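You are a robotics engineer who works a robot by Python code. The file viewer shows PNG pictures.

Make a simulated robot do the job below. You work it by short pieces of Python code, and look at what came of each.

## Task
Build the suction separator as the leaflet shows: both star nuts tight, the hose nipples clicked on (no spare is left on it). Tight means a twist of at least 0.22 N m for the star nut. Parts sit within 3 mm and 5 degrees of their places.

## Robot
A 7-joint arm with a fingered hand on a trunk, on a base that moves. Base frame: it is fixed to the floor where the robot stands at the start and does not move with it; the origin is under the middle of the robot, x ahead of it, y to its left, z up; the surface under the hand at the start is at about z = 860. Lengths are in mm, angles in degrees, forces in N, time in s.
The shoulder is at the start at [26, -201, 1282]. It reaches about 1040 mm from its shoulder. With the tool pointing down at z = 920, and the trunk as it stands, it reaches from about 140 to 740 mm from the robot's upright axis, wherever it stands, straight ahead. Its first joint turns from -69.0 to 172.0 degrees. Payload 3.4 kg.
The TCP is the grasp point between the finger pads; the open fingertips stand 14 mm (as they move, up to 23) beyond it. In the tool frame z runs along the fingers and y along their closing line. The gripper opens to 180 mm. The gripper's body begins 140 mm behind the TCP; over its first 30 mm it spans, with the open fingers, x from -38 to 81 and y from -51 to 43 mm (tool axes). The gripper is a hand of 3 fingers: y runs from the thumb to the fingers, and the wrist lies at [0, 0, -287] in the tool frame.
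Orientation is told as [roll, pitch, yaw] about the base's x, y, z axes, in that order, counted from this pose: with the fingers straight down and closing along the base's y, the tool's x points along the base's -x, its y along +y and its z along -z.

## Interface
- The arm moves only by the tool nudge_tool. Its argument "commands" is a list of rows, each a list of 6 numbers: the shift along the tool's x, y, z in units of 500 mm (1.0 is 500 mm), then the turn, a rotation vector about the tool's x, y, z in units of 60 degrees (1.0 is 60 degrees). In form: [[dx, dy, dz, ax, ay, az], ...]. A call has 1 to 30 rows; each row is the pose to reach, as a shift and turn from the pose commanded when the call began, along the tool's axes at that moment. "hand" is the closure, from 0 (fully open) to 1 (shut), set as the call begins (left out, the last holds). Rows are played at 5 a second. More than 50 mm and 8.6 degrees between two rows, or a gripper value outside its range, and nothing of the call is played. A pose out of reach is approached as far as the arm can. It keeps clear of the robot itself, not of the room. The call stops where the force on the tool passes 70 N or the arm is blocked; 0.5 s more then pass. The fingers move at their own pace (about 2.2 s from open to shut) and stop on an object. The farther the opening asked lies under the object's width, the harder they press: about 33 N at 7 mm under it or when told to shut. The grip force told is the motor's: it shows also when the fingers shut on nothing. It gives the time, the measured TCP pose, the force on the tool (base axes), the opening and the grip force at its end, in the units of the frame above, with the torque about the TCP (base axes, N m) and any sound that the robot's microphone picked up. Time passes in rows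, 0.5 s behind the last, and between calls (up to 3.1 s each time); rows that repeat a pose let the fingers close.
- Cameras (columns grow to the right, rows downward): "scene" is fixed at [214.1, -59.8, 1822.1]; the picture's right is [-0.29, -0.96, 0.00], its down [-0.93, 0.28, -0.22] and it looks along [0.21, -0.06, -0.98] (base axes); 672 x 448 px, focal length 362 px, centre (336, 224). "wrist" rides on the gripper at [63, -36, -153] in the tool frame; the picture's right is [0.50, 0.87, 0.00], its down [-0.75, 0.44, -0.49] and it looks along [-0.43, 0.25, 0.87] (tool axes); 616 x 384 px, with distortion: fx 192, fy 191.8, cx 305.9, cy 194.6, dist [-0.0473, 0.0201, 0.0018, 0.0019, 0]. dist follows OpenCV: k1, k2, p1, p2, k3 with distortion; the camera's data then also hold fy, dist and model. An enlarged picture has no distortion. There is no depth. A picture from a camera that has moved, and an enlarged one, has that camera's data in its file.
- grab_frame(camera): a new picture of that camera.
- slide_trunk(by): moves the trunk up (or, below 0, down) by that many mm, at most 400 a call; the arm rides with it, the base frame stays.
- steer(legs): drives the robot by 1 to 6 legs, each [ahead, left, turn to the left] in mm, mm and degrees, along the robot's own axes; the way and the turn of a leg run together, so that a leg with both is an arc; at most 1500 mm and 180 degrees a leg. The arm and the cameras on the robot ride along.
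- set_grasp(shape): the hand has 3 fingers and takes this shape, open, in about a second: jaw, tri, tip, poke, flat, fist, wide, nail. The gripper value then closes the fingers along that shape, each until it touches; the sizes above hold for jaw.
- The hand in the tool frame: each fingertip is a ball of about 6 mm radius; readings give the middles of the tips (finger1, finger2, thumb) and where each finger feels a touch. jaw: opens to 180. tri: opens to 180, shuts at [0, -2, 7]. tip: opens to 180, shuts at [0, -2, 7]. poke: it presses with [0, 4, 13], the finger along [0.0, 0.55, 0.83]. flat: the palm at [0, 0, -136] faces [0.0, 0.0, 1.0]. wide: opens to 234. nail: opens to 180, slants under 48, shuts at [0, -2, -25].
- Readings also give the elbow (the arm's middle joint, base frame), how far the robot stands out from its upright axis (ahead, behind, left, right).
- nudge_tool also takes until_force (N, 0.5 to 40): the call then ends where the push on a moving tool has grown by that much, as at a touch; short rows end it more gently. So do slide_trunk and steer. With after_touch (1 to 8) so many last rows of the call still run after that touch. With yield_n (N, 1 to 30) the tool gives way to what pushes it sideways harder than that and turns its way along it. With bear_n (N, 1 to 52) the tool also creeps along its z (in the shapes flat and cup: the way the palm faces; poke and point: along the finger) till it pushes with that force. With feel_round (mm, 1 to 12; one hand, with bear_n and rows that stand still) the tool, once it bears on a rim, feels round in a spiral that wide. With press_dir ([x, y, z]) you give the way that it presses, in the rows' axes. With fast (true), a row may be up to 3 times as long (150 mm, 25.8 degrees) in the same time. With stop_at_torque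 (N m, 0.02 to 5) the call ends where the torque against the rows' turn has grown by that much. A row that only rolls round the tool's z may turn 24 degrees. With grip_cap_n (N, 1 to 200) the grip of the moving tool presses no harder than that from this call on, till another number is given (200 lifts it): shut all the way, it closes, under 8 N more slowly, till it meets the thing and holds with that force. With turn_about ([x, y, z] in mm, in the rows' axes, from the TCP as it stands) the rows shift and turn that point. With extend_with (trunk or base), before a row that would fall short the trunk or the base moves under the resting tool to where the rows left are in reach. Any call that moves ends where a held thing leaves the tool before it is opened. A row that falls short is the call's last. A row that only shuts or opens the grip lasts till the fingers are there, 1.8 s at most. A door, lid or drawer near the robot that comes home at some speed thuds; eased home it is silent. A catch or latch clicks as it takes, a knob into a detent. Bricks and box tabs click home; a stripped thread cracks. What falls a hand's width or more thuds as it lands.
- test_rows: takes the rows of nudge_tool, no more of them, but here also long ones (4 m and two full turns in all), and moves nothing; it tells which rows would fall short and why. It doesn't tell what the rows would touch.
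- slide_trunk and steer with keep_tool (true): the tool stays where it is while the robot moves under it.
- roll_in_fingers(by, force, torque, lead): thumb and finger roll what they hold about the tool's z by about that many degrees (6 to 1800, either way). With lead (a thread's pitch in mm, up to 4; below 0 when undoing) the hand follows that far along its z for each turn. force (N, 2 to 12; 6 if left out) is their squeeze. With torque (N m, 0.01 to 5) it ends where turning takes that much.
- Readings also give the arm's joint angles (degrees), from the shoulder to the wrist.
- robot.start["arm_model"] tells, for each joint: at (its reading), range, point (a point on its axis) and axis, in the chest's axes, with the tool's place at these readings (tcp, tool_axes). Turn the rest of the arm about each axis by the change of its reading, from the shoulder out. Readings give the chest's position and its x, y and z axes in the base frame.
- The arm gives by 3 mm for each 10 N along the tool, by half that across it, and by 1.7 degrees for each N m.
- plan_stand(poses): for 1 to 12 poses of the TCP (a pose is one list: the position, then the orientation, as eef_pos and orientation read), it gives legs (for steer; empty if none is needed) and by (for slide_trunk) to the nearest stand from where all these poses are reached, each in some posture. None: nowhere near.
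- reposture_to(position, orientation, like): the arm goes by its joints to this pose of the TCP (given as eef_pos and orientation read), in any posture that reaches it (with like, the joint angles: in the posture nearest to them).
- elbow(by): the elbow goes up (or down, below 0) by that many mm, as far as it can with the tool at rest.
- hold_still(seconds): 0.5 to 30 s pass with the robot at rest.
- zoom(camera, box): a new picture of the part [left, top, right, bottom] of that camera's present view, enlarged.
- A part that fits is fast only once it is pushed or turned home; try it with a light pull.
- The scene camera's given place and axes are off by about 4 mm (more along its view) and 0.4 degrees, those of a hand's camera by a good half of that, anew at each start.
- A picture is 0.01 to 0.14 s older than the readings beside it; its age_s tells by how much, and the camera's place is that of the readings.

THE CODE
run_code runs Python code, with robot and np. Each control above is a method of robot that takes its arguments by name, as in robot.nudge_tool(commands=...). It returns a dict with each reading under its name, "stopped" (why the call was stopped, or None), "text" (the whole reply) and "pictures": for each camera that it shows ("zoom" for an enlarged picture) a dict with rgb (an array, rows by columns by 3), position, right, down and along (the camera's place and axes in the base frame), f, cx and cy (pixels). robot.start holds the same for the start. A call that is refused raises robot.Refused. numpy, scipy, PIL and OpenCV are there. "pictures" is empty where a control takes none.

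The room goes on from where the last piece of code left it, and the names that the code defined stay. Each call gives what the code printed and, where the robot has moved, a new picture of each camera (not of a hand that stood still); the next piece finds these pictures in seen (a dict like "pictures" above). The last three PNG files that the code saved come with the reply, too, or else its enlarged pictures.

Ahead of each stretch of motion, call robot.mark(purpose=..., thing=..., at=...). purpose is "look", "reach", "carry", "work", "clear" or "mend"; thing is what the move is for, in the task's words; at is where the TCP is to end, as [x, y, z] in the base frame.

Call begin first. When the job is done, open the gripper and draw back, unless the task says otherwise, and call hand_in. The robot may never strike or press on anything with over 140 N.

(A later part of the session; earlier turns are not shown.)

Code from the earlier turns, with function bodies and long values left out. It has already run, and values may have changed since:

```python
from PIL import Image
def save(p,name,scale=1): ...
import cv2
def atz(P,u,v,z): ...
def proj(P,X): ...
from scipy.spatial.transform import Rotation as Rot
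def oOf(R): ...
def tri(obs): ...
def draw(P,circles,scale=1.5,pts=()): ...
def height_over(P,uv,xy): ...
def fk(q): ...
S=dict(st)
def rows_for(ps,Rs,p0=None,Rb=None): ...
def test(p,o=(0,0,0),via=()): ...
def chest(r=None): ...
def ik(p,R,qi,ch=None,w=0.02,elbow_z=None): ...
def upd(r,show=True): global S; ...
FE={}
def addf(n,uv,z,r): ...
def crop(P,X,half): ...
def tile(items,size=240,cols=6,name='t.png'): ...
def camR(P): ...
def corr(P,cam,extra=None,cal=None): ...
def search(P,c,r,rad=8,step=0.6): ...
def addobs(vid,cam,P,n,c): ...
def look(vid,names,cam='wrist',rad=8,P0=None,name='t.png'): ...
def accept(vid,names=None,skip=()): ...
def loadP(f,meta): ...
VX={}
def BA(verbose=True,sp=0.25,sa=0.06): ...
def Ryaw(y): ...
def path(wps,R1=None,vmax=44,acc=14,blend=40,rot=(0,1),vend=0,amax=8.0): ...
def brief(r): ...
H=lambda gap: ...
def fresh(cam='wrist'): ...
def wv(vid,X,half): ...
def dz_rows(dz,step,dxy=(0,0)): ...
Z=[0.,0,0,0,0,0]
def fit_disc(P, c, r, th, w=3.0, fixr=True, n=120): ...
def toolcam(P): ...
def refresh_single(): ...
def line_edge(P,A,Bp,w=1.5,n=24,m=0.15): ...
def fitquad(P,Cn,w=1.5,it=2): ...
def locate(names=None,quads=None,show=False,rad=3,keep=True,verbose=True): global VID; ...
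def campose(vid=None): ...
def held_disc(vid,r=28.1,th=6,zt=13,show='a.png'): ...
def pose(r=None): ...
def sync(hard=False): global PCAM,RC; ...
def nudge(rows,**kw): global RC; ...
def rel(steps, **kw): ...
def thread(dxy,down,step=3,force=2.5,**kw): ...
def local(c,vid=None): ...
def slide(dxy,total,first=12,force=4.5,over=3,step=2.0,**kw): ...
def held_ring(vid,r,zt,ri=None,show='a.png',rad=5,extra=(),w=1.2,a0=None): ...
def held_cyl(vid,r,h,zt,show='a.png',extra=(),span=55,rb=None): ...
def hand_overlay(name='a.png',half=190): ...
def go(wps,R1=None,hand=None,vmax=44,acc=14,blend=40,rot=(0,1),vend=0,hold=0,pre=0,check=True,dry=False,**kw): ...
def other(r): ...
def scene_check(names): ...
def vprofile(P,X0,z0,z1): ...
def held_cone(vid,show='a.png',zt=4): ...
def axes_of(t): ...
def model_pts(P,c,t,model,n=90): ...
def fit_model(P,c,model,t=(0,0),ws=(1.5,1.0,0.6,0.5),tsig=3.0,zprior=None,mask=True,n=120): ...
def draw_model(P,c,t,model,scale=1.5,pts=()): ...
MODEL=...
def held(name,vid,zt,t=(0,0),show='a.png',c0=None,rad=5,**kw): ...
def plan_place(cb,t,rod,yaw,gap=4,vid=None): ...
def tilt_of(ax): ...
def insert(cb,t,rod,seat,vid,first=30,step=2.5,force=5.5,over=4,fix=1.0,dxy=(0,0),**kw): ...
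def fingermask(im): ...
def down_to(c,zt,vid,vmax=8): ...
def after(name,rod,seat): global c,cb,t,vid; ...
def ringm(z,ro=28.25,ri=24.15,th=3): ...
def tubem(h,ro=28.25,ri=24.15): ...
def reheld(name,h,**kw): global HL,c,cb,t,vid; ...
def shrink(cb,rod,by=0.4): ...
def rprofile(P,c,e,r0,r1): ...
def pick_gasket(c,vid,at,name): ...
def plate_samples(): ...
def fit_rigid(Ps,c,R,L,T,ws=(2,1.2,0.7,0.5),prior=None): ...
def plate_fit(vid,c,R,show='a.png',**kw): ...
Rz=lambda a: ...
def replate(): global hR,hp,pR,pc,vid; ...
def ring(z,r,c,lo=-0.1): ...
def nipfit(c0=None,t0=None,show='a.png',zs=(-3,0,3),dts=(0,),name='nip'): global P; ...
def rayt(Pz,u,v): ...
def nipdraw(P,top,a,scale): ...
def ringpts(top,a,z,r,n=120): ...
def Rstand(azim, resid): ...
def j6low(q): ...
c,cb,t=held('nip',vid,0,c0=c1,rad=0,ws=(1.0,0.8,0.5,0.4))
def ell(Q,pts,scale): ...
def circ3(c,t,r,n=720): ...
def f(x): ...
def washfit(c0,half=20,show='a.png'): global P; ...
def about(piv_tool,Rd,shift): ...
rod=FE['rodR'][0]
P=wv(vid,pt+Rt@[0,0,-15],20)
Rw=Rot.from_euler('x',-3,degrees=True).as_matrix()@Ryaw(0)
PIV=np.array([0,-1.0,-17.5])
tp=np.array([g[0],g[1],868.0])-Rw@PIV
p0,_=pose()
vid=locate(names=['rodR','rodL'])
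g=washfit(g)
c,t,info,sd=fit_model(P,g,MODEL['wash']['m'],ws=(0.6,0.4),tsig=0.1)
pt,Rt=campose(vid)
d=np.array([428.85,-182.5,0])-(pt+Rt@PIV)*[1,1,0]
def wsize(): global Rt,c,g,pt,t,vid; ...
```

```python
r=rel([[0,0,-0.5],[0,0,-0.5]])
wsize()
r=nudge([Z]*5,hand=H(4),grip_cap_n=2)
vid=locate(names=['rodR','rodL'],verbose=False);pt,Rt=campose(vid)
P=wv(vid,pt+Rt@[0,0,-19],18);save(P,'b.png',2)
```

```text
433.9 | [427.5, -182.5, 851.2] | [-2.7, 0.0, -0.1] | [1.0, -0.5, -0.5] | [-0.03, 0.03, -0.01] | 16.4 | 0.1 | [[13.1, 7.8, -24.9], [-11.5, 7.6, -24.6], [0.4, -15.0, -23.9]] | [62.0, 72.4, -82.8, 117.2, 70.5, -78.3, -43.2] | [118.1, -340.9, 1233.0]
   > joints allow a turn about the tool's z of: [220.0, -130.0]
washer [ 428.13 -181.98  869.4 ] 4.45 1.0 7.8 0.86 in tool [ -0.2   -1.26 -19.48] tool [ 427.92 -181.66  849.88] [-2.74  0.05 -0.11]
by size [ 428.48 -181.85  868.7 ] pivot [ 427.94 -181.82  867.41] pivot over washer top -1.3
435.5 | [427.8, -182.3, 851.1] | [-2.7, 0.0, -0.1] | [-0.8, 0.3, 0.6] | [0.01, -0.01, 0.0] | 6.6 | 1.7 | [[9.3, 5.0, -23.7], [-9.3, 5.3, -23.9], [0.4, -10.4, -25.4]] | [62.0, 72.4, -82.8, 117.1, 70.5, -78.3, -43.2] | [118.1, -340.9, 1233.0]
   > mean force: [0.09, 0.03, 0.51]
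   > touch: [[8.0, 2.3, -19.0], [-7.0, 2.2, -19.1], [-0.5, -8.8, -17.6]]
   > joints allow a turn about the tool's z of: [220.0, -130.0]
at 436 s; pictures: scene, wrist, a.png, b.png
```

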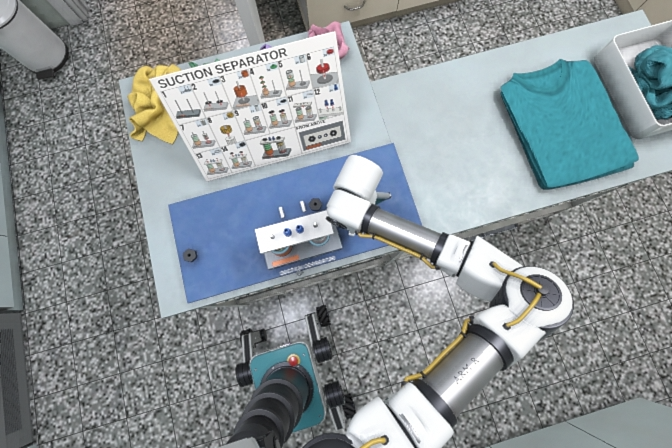

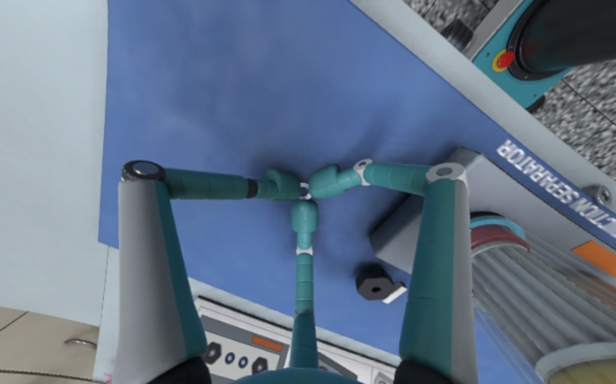

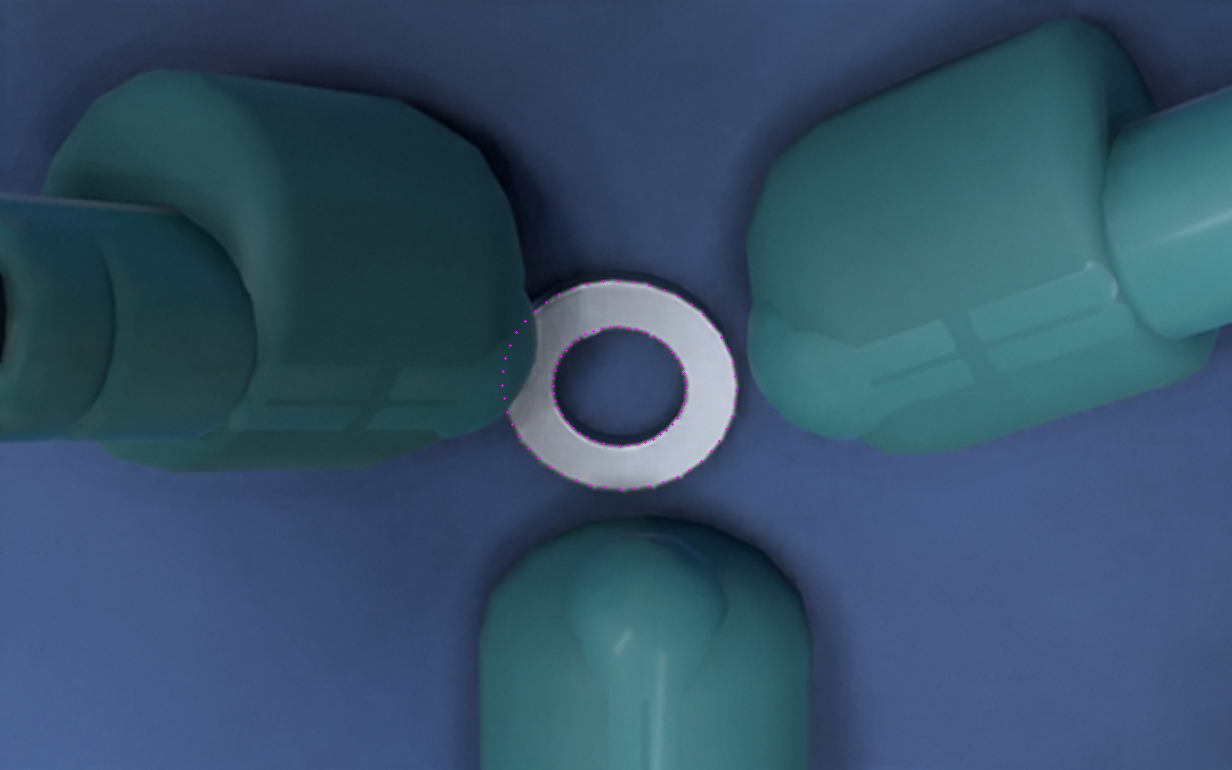

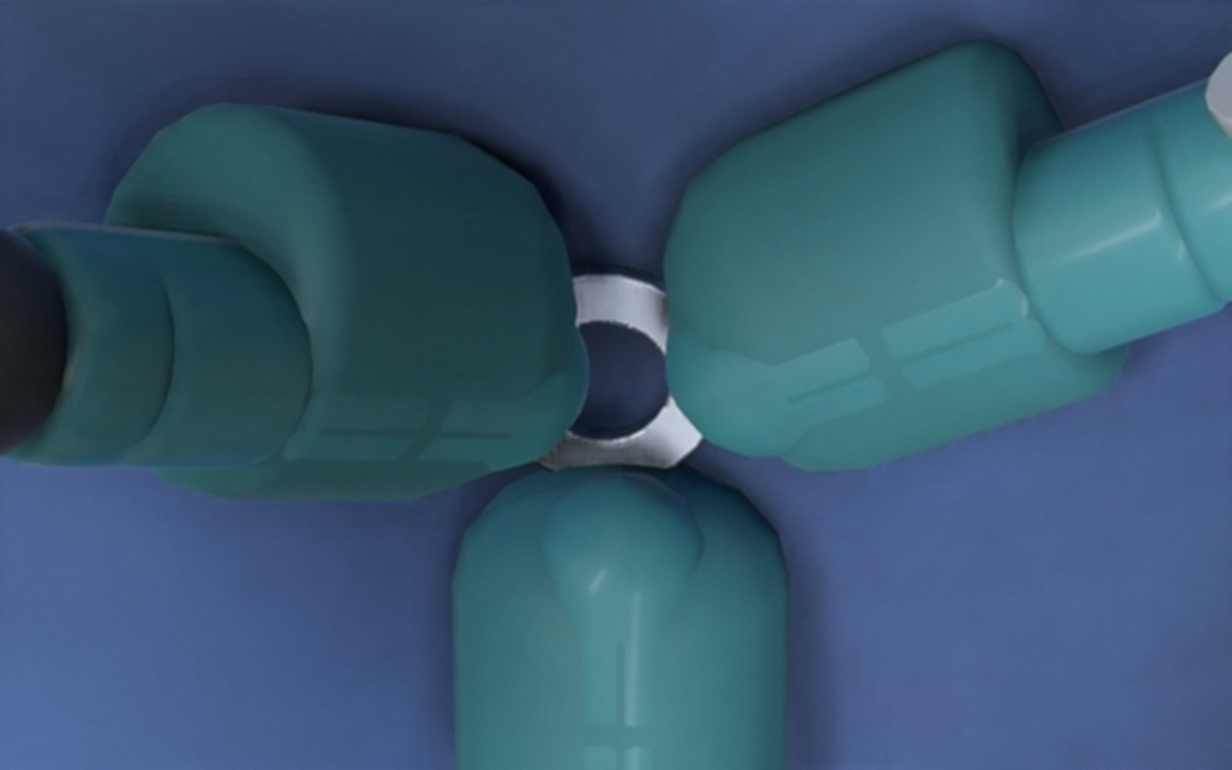

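```python
def wheld(l0=None,show='a.png',tsig=3):
    global c,t,cb,pt,Rt,P,WL
    pt,Rt=campose(vid);l0=WL if l0 is None else np.array(l0,float)
    c0=pt+Rt@l0;P=wv(vid,c0,16)
    best=None
    for dx in (-1,0,1):
        for dy in (-1,0,1):
            try:c_,t_,info,sd=fit_model(P,c0+[dx,dy,0],MODEL['wash']['m'],t=tilt_of(Rt@WAX),ws=(0.8,0.5,0.4),tsig=tsig,zprior=(c0[2],0.5))
            except Exception:continue
            n=sum(v[0] for v in info.values())
            if best is None or n>best[0]:best=(n,c_,t_,info)
    n,c,t,info=best;cb=c+axes_of(t)@[0,0,-1.6];WL=Rt.T@(c-pt)
    print('washer in tool',WL.round(2),'world',c.round(2),'tilt',t.round(1),info,'tool',pt.round(2),oOf(Rt).round(2))
    if show:Image.fromarray(draw_model(P,c,t,MODEL['wash']['m'],scale=2,pts=[FE['rodL'][0],FE['rodR'][0]])).save(show)
WAX=Rt.T@np.array([0,0,1.])
wheld([0,-0.8,-18.9],show=None)
robot.mark(purpose='carry',thing='washer',at=[390.3,-59.5,1015])
r=rel([[0,0,1.5],[0,0,5],[0,0,11],[0,0,17],[0,0,20]])
vid=locate(names=['rodR','rodL'],verbose=False);wheld()
```

```text
washer in tool [ -0.21  -0.99 -18.91] world [ 428.46 -181.53  868.63] tilt [-0.7  0.1] {'0/4.45': (60, 0.02), '0/7.85': (27, -0.03)} tool [ 428.23 -181.44  849.69] [-2.73  0.04 -0.11]
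436.9 | [428.9, -183.2, 871.0] | [-2.7, 0.0, -0.1] | [0.4, -0.9, 0.1] | [0.0, -0.03, -0.03] | 6.7 | 2.1 | [[9.3, 5.0, -23.7], [-9.3, 5.3, -23.9], [0.4, -10.4, -25.4]] | [63.3, 73.2, -81.5, 118.4, 72.2, -80.4, -43.3] | [115.1, -346.2, 1238.4]
   > touch: [[8.4, 1.7, -19.4], [-7.0, 1.7, -18.4], [0.0, -8.5, -19.1]]
   > joints allow a turn about the tool's z of: [220.0, -130.0]
washer in tool [ -0.2   -1.02 -18.9 ] world [ 430.49 -182.74  888.97] tilt [-1.5  0.2] {'0/4.45': (60, 0.02), '0/7.85': (23, -0.02)} tool [ 430.31 -182.66  870.04] [-2.86 -0.06 -0.1 ]
at 437 s; pictures: scene, wrist, a.png
```

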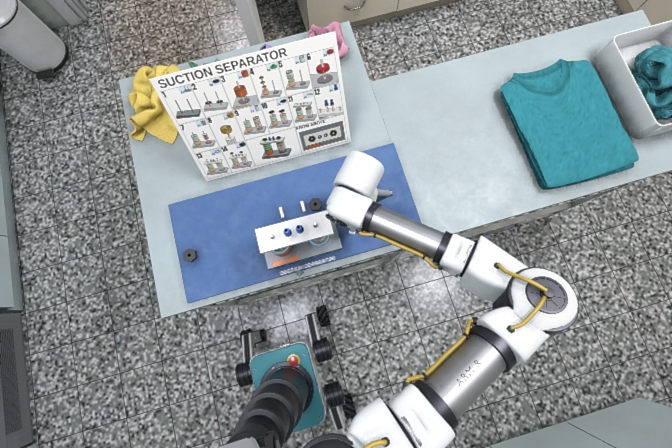

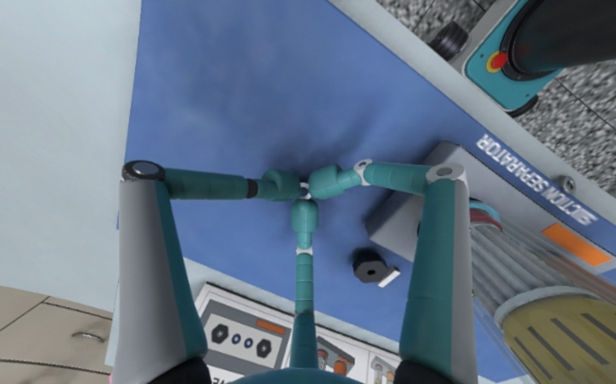

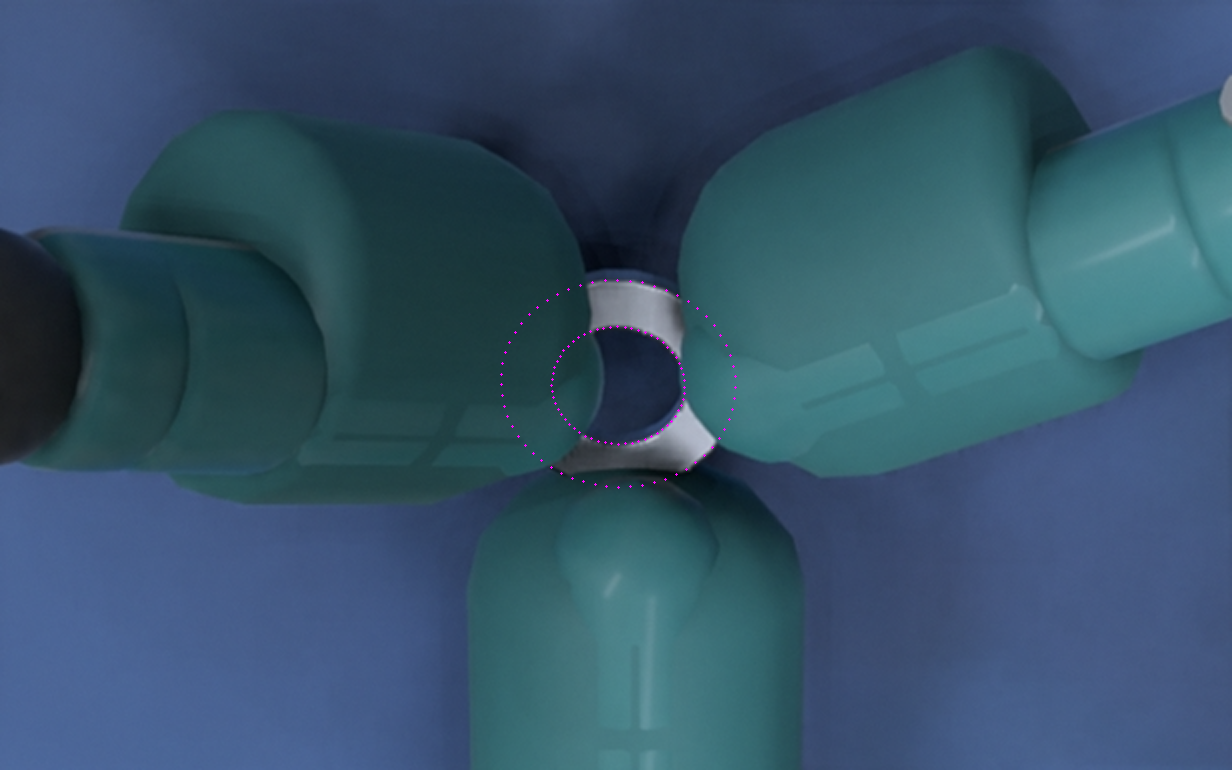

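```python
p0,Rb=pose();hbw=Rt.T@(cb-pt)
tg=rod+[0,0,4]-Rb@hbw;print(tg)
go([p0+[-3,5,120],[412,-140,1046],[tg[0]+1,tg[1]-6,1042],tg+[0.5,0,0]],None,blend=[50,30,12],vmax=26,acc=7)
vid=locate();wheld();print('offset',(rod-cb).round(2))
```

```text
[ 390.03693722  -59.76899211 1024.88084031]
440.4 | [387.8, -57.3, 1025.3] | [-2.7, 0.0, -0.1] | [0.1, 0.3, 0.2] | [-0.01, 0.02, 0.0] | 6.9 | 2.2 | [[9.3, 5.0, -23.7], [-9.3, 5.3, -23.9], [-0.1, -10.1, -24.7]] | [77.4, 67.1, -72.7, 136.3, 88.8, -100.0, -21.8] | [161.2, -327.2, 1267.5]
   > touch: [[7.7, 2.0, -19.0], [-7.5, 1.4, -18.2], [0.0, -9.4, -17.8]]
   > joints allow a turn about the tool's z of: [190.0, -150.0]
w99 [ 0.08  0.53 -0.54 -0.04  0.02  0.02] {'nip1': 0.6, 'nip2': 0.8}
washer in tool [ -0.35  -1.2  -18.88] world [ 388.69  -58.63 1043.36] tilt [-2.4 -0.2] {'0/4.45': (56, 0.0), '0/7.85': (16, 0.0)} tool [ 388.33  -58.38 1024.43] [-2.91  0.03 -0.16]
offset [ 1.53 -1.22 -3.55]
at 440 s; pictures: scene, wrist, a.png
```

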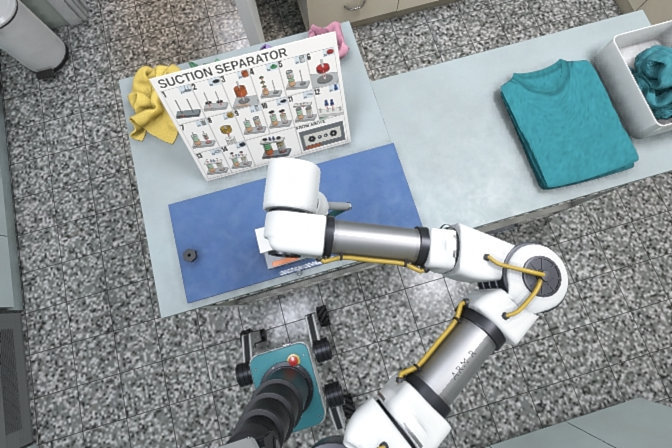

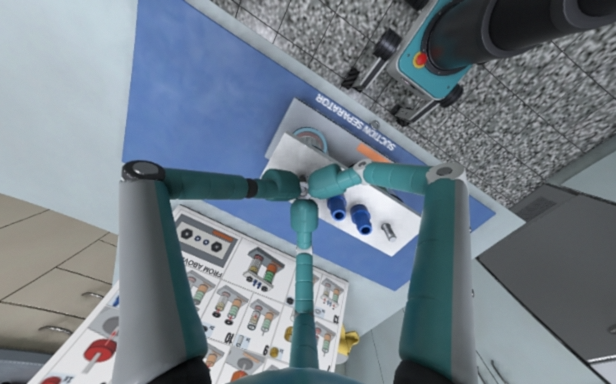

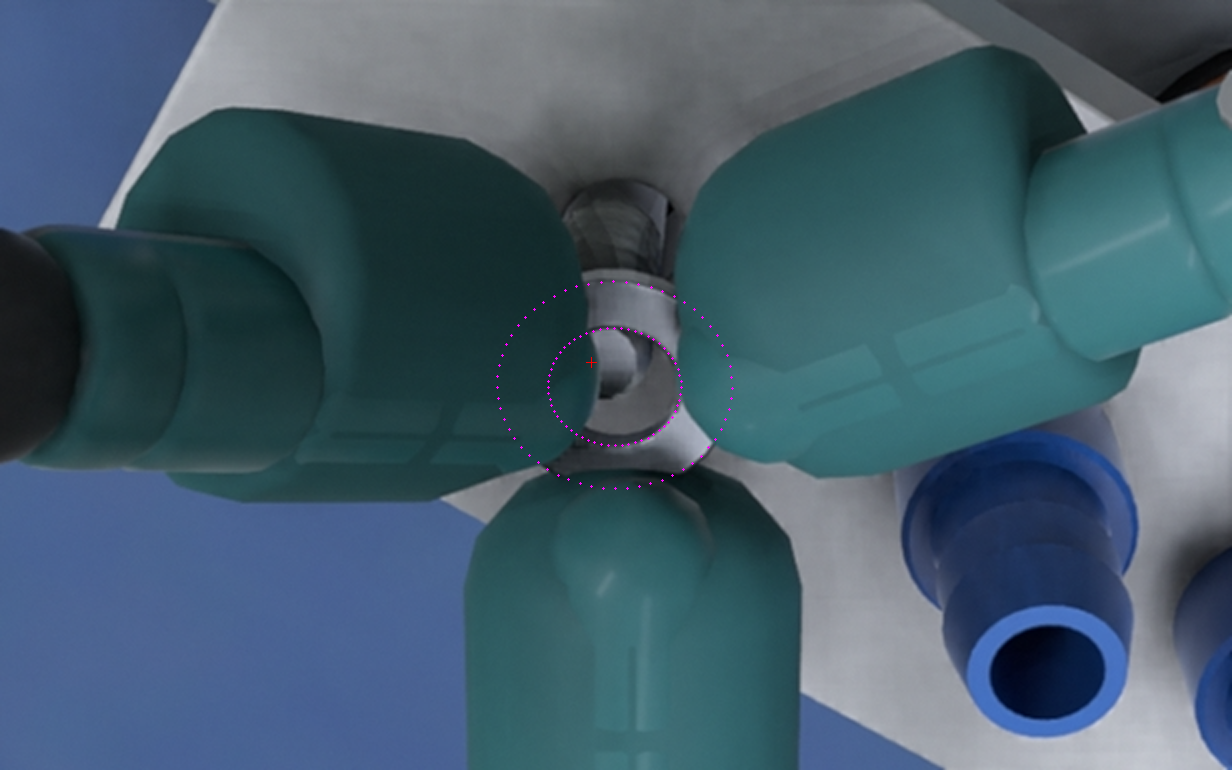

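```python
d=(rod-cb)*[0.72,0.72,0]
r=rel([d*0.7+[0,0,-0.5],d+[0,0,-1.8],d+[0,0,-1.8]])
vid=locate();wheld();print('offset',(rod-cb).round(2))
```

```text
441.1 | [390.0, -58.8, 1022.2] | [-2.7, 0.1, -0.1] | [0.2, -1.0, -1.0] | [0.01, 0.03, 0.0] | 6.9 | 2.1 | [[9.3, 5.0, -23.7], [-9.3, 5.3, -23.9], [-0.1, -10.1, -24.7]] | [77.1, 67.1, -72.9, 136.0, 88.3, -99.8, -22.1] | [163.9, -328.9, 1266.7]
   > touch: [[7.2, 1.0, -17.9], [-6.6, 0.4, -17.9], [0.0, -8.5, -18.4]]
   > joints allow a turn about the tool's z of: [190.0, -150.0]
w100 [-0.07 -0.45 -0.25  0.01  0.01  0.01] {'nip1': 0.7, 'nip2': 0.6}
washer in tool [ -0.43  -1.15 -18.9 ] world [ 390.24  -59.56 1040.66] tilt [-3.3  0.3] {'0/4.45': (53, -0.04), '0/7.85': (15, 0.04)} tool [ 389.75  -59.34 1021.73] [-2.83  0.15 -0.14]
offset [ 0.   -0.26 -0.86]
at 441 s; pictures: scene, wrist, a.png
```

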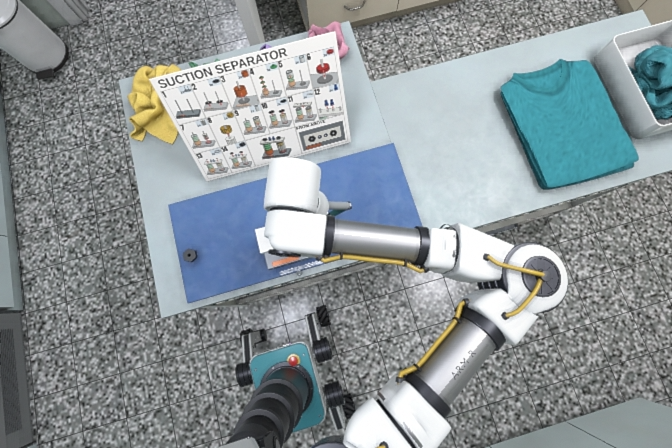

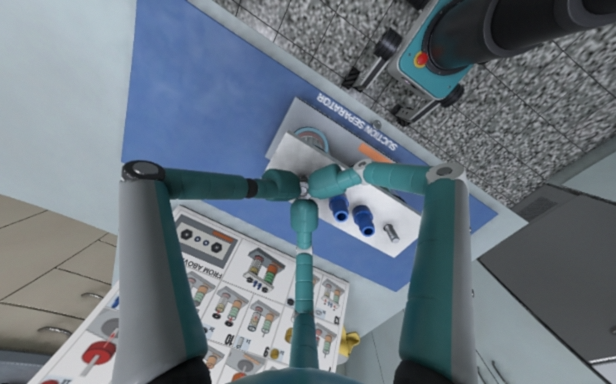

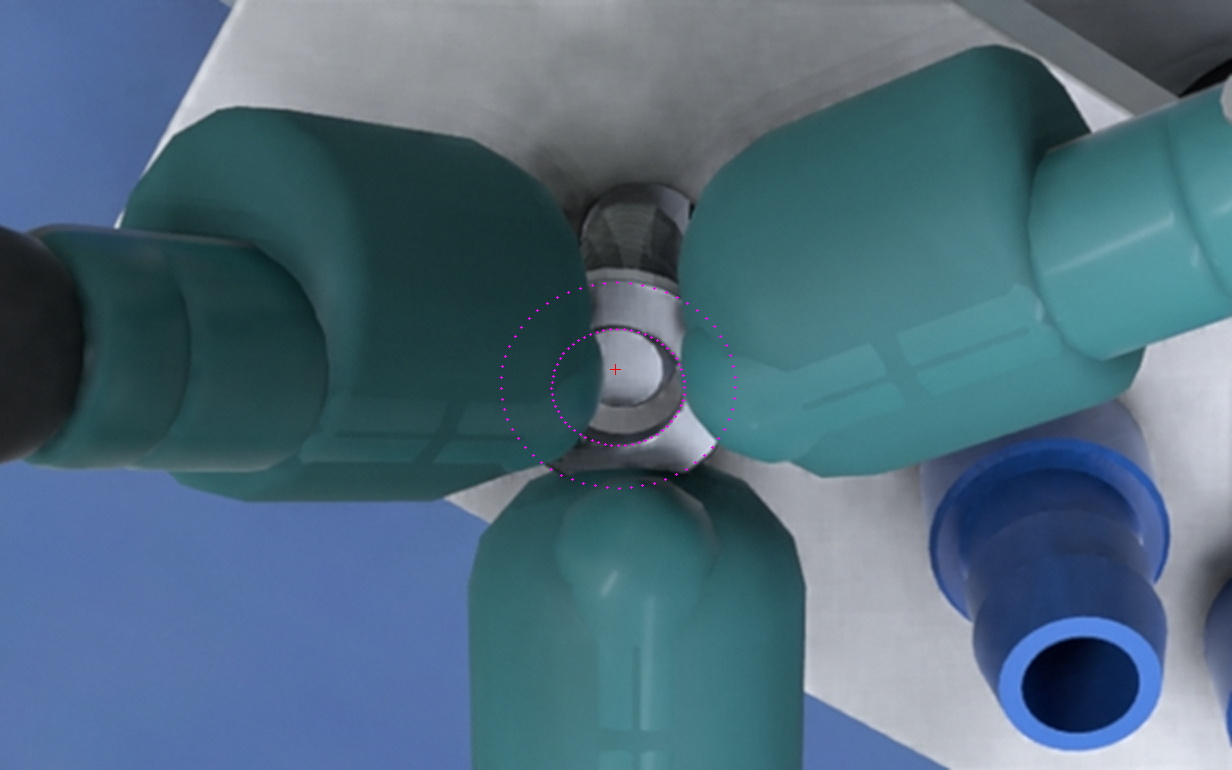

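```python
r=rel([[0,0,-1],[0,0,-2.3],[0,0,-3.7],[0,0,-5.0]])
vid=locate();wheld();print('offset',(rod-cb).round(2))
```

```text
442.5 | [389.9, -59.5, 1017.0] | [-2.7, 0.1, -0.1] | [0.6, -0.8, 0.3] | [0.06, 0.01, 0.02] | 4.4 | 0.0 | [[7.4, 5.4, -23.7], [-6.7, 3.5, -25.0], [0.9, -8.7, -24.6]] | [76.5, 67.2, -73.1, 135.8, 87.6, -99.3, -22.4] | [164.2, -326.1, 1264.2]
   > touch: [-, -, [1.4, -7.0, -17.8]]
   > joints allow a turn about the tool's z of: [190.0, -150.0]
   > stopped in row 4: the held thing left the tool; the commanded pose is now the measured one
w101 [ 0.28  1.34 -0.12 -0.08  0.01  0.04] {'nip1': 0.5, 'nip2': 0.7}
washer in tool [ -0.32  -2.61 -18.82] world [ 391.09  -61.87 1036.39] tilt [-0.1  0.7] {'0/4.45': (14, -0.0), '0/7.85': (5, -0.01)} tool [ 390.75  -60.16 1017.47] [-2.75  0.07 -0.03]
offset [-0.83  1.96  3.42]
at 444 s; pictures: scene, wrist, a.png
```

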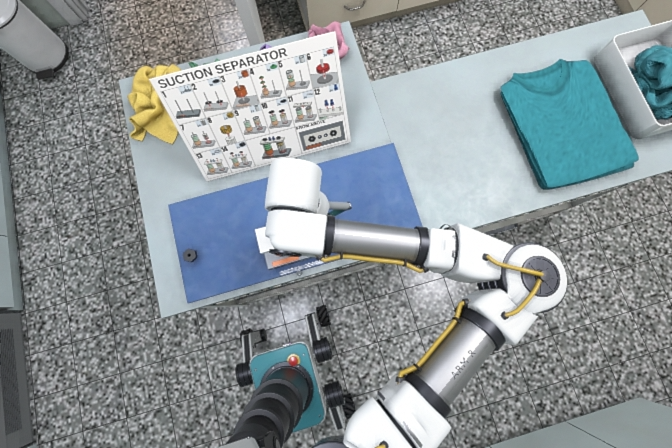

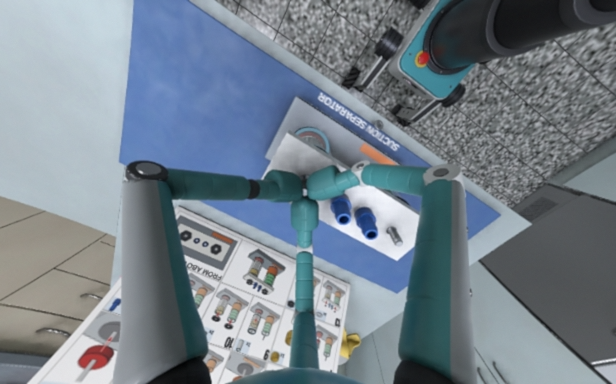

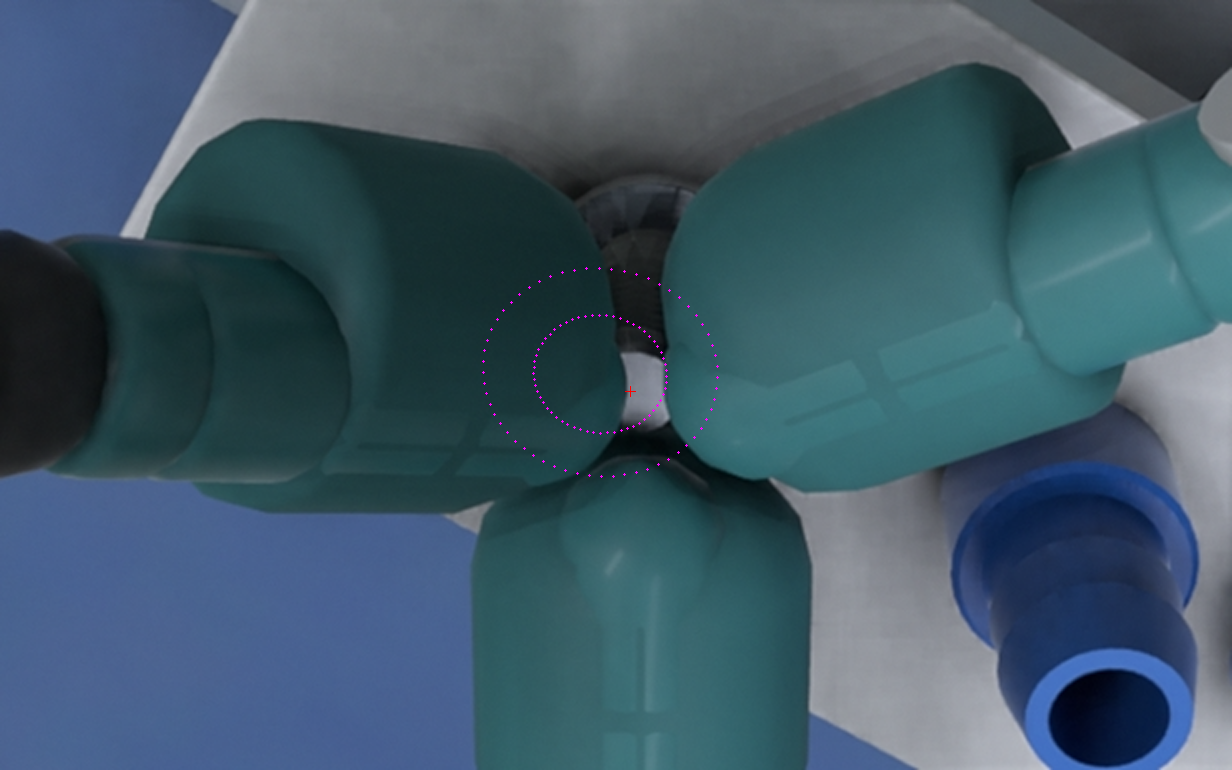

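```python
robot.mark(purpose='clear',thing='washer',at=[388,-60,1050])
r=rel([[0,0,0],[0,0,4],[0,0,14],[-1,0,26],[-2,0,33]],hand=H(22))
vid=locate()
P=wv(vid,rod-[0,0,15],22);Image.fromarray(draw(P,[(rod,3),(np.r_[rod[:2],1019.3],7.85)],2)).save('a.png')
```

```text
446.1 | [388.2, -58.4, 1051.7] | [-2.7, 0.0, -0.1] | [-0.5, -0.1, 0.3] | [-0.01, -0.01, 0.04] | 22.3 | 0.0 | [[14.8, 8.2, -24.9], [-15.5, 8.6, -24.4], [0.2, -18.7, -25.1]] | [79.8, 66.9, -70.2, 135.8, 92.7, -102.6, -21.7] | [167.0, -329.0, 1275.5]
   > joints allow a turn about the tool's z of: [190.0, -150.0]
w102 [-0.7   0.18 -0.29 -0.02 -0.04  0.03] {'rodR': 0.2, 'nip1': 0.3, 'nip2': 0.6}
at 446 s; pictures: scene, wrist, a.png
```

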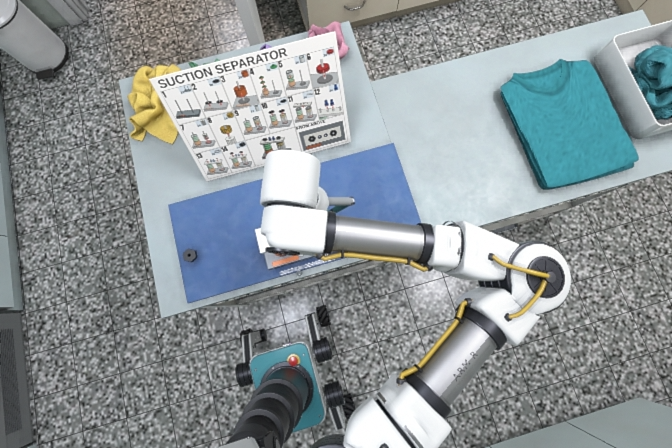

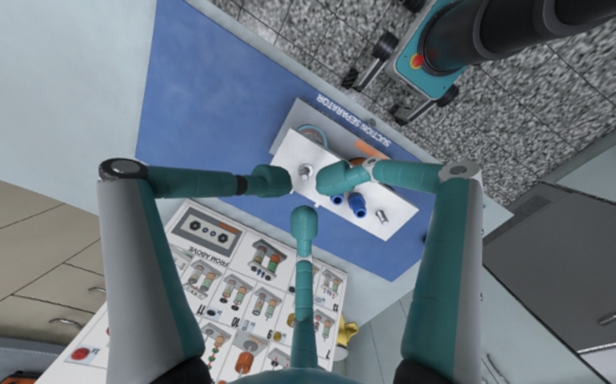

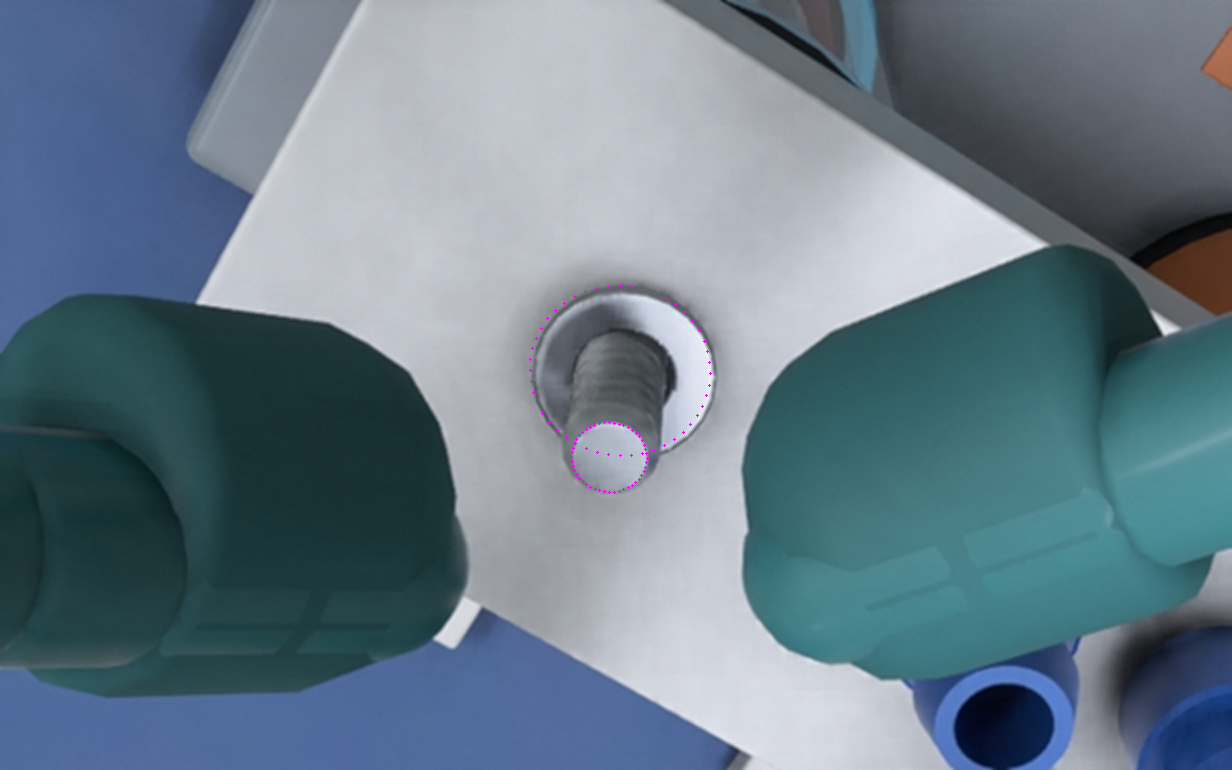

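```python
def Rlean(tau,yaw=-90):
    # nails' plane tilted by tau (high side toward +x); 3 degrees of levelling toward the fingers
    return Rot.from_euler('y',-(tau-3),degrees=True).as_matrix()@Ryaw(yaw)
RF=Rlean(38);print(oOf(RF).round(1),RF.round(2))
WC=np.array([314.0,16.4,865.46]);nrm=axes_of([0,-38])[:,2];print(nrm)
HW=np.array([-0.2,-1.0,-18.1])
tpF=WC-RF@HW;print(tpF)
qn=np.array(S['joint angles'],float);cp,cR=chest()
wps=[[330,-30,1055],[275,12,985],tpF+nrm*35,tpF+nrm*8]
for name,dch in [('as is',(0,0,0)),('trunk+110',(0,0,110)),('back120',(-120,0,0)),('back170',(-170,0,0))]:
    ch=(cp+dch,cR);q=qn.copy();q,e,js=ik(pose()[0],pose()[1],q,ch);qs=[q];es=[e]
    ps,Rs=path(wps,RF,vmax=26,acc=8,rot=(0.0,0.8))
    for p_,R_ in zip(ps[::2]+[tpF],Rs[::2]+[RF]):q,e,js=ik(p_,R_,q,ch);qs.append(q);es.append(e)
    qs=np.array(qs);print(name,'err',round(max(es),1),'start',qs[0].round(0),'end',q.round(0),'min',qs.min(0).round(0),'max',qs.max(0).round(0),'elbow',js[3].round(0))
print(robot.plan_stand(poses=[[*map(float,tpF),*map(float,oOf(RF))],[*map(float,tpF+nrm*35),*map(float,oOf(RF))],[391,40,1030,0,0,-60],[437,278,880,0,0,-60],[476,-75,880,0,0,0]])['text'])
```

```text
[ 35.   0. -90.] [[-0.    0.82  0.57]
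 [ 1.    0.    0.  ]
 [-0.    0.57 -0.82]]
[-0.61566148 -0.          0.78801075]
[325.20088554  16.6        851.20692443]
as is err 82.7 start [  79.   68.  -70.  136.   92. -102.  -23.] end [-27. -23.  -6. 144. -16. -80. -15.] min [ -28.  -23. -147.  136.  -33. -115.  -35.] max [149.  74.  -6. 144.  99. -64.  21.] elbow [-145.  168.  974.]
trunk+110 err 45.6 start [ 68.  68. -79. 135.  76. -92. -24.] end [-31. -22.   1. 130.  -9. -62. -17.] min [ -35.  -23.  -79.  130.  -16. -115.  -56.] max [ 68.  73.   4. 144.  76. -62.  -9.] elbow [-171.  161. 1092.]
back120 err 25.9 start [  82.   55.  -73.  113.   87. -103.  -33.] end [ -8.  -1. -12. 132.  -9. -88.   8.] min [  -9.   -1.  -73.  113.   -9. -115.  -33.] max [ 82.  71. -12. 144.  87. -85.  19.] elbow [-159.   26.  916.]
back170 err 0.0 start [  83.   49.  -74.  102.   85. -103.  -39.] end [ 41.  58. -80. 128.  14. -72.  80.] min [  41.   49.  -80.  102.   14. -103.  -39.] max [ 83.  68. -71. 144.  85. -72.  81.] elbow [ -25. -294. 1128.]
legs: []
by: 100.0
at 446 s; pictures: scene, wrist
```

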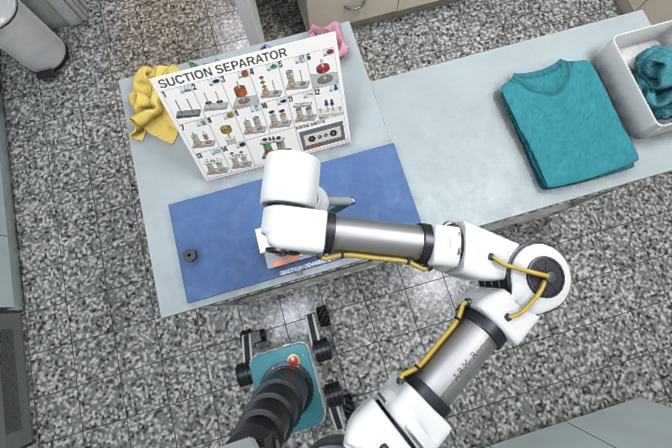

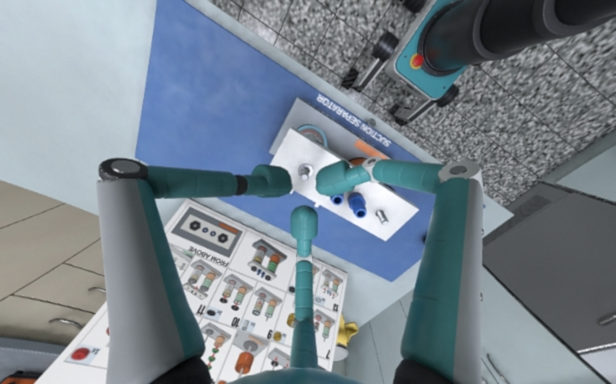

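```python
base=corr(fresh('scene'),'scene');W0=corr(fresh(),'wrist',VX.get(vid))
for uv in [(530,447),(645,397),(672,410)]:print(uv,np.round(atz(base,*uv,900)),np.round(atz(base,*uv,0)))
z=robot.zoom(camera='wrist',box=[376,0,616,150])['pictures']['zoom'];Zc=corr(z,'wrist',VX.get(vid))
im=cv2.resize(Zc['rgb'],None,fx=2,fy=2,interpolation=cv2.INTER_CUBIC)
for x in (-320,-420,-520,-620):
    for y in (-60,214,490):
        u,v=proj(Zc,np.array([x,y,0.]))
        if 0<u<616 and 0<v<384:cv2.circle(im,(int(2*u),int(2*v)),5,(255,0,0),-1);cv2.putText(im,f'{x},{y}',(int(2*u)+6,int(2*v)),0,0.5,(255,255,0),1)
Image.fromarray(im).save('a.png')
im=cv2.resize(base['rgb'],None,fx=2,fy=2,interpolation=cv2.INTER_CUBIC)
for x in (-320,-420,-520,-620):
    for y in (-60,214,490):
        u,v=proj(base,np.array([x,y,0.]))
        if 0<u<672 and 0<v<448:cv2.circle(im,(int(2*u),int(2*v)),5,(255,0,0),-1);cv2.putText(im,f'{x},{y}',(int(2*u)+6,int(2*v)),0,0.5,(255,255,0),1)
Image.fromarray(im).save('b.png')
```

```text
(530, 447) [-223. -388.  900.] [-647. -705.    0.]
(645, 397) [-200. -686.  900.] [ -603. -1296.     0.]
(672, 410) [-243. -733.  900.] [ -688. -1389.     0.]
at 446 s; pictures: a.png, b.png
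```

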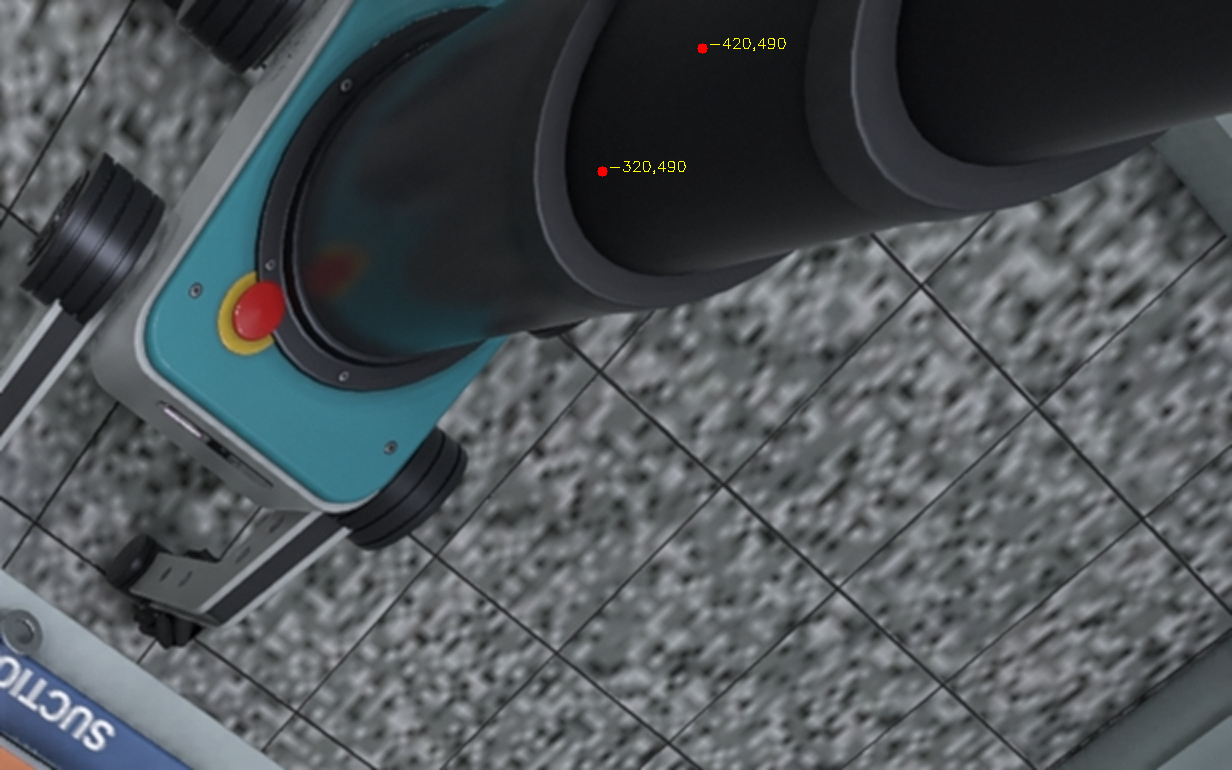

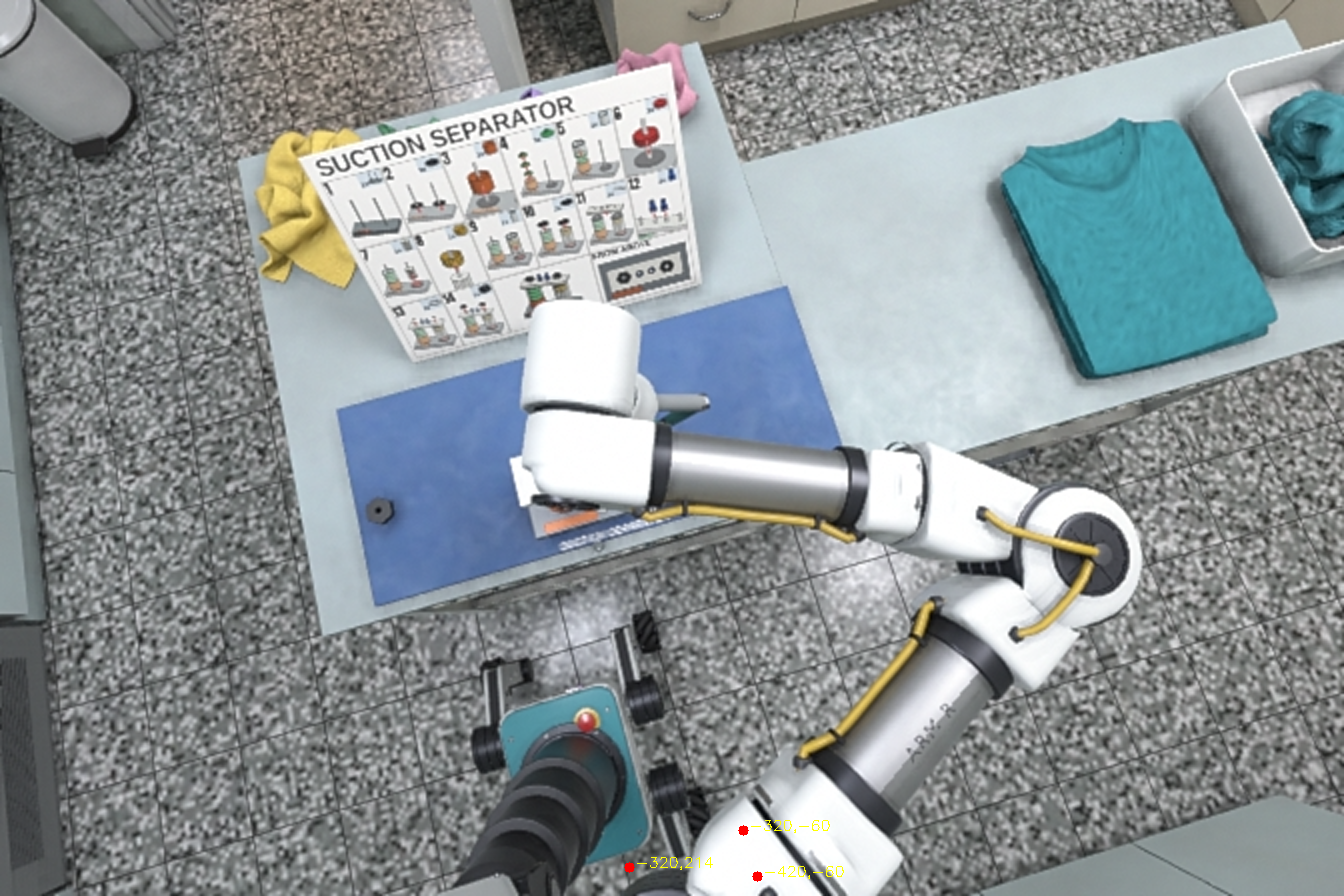

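```python
for uv in [(1152,143),(1226,240),(1030,768),(1230,625)]:print(uv,np.round(atz(Zc,uv[0]/2,uv[1]/2,0)))
z=robot.zoom(camera='wrist',box=[280,0,520,150])['pictures']['zoom'];Zc2=corr(z,'wrist',VX.get(vid));save(Zc2,'a.png',2)
for uv in [(0,0),(308,0),(400,0)]:print(uv,np.round(atz(Zc2,*uv,0)))
z=robot.zoom(camera='scene',box=[440,330,617,448])['pictures']['zoom'];save(z,'b.png',1.5)
for uv in [(490,447),(560,424),(638,398)]:print(uv,np.round(atz(base,*uv,900)),np.round(atz(base,*uv,0)))
```

```text
(1152, 143) [-579.  904.    0.]
(1226, 240) [-575. 1043.    0.]
(1030, 768) [-205. 1424.    0.]
(1230, 625) [-402. 1438.    0.]
(0, 0) [  71. -451.    0.]
(308, 0) [-207.   43.    0.]
(400, 0) [-288.  187.    0.]
(490, 447) [-197. -300.  900.] [-597. -532.    0.]
(560, 424) [-198. -473.  900.] [-598. -873.    0.]
(638, 398) [-198. -670.  900.] [ -598. -1263.     0.]
at 446 s; pictures: a.png, b.png
```

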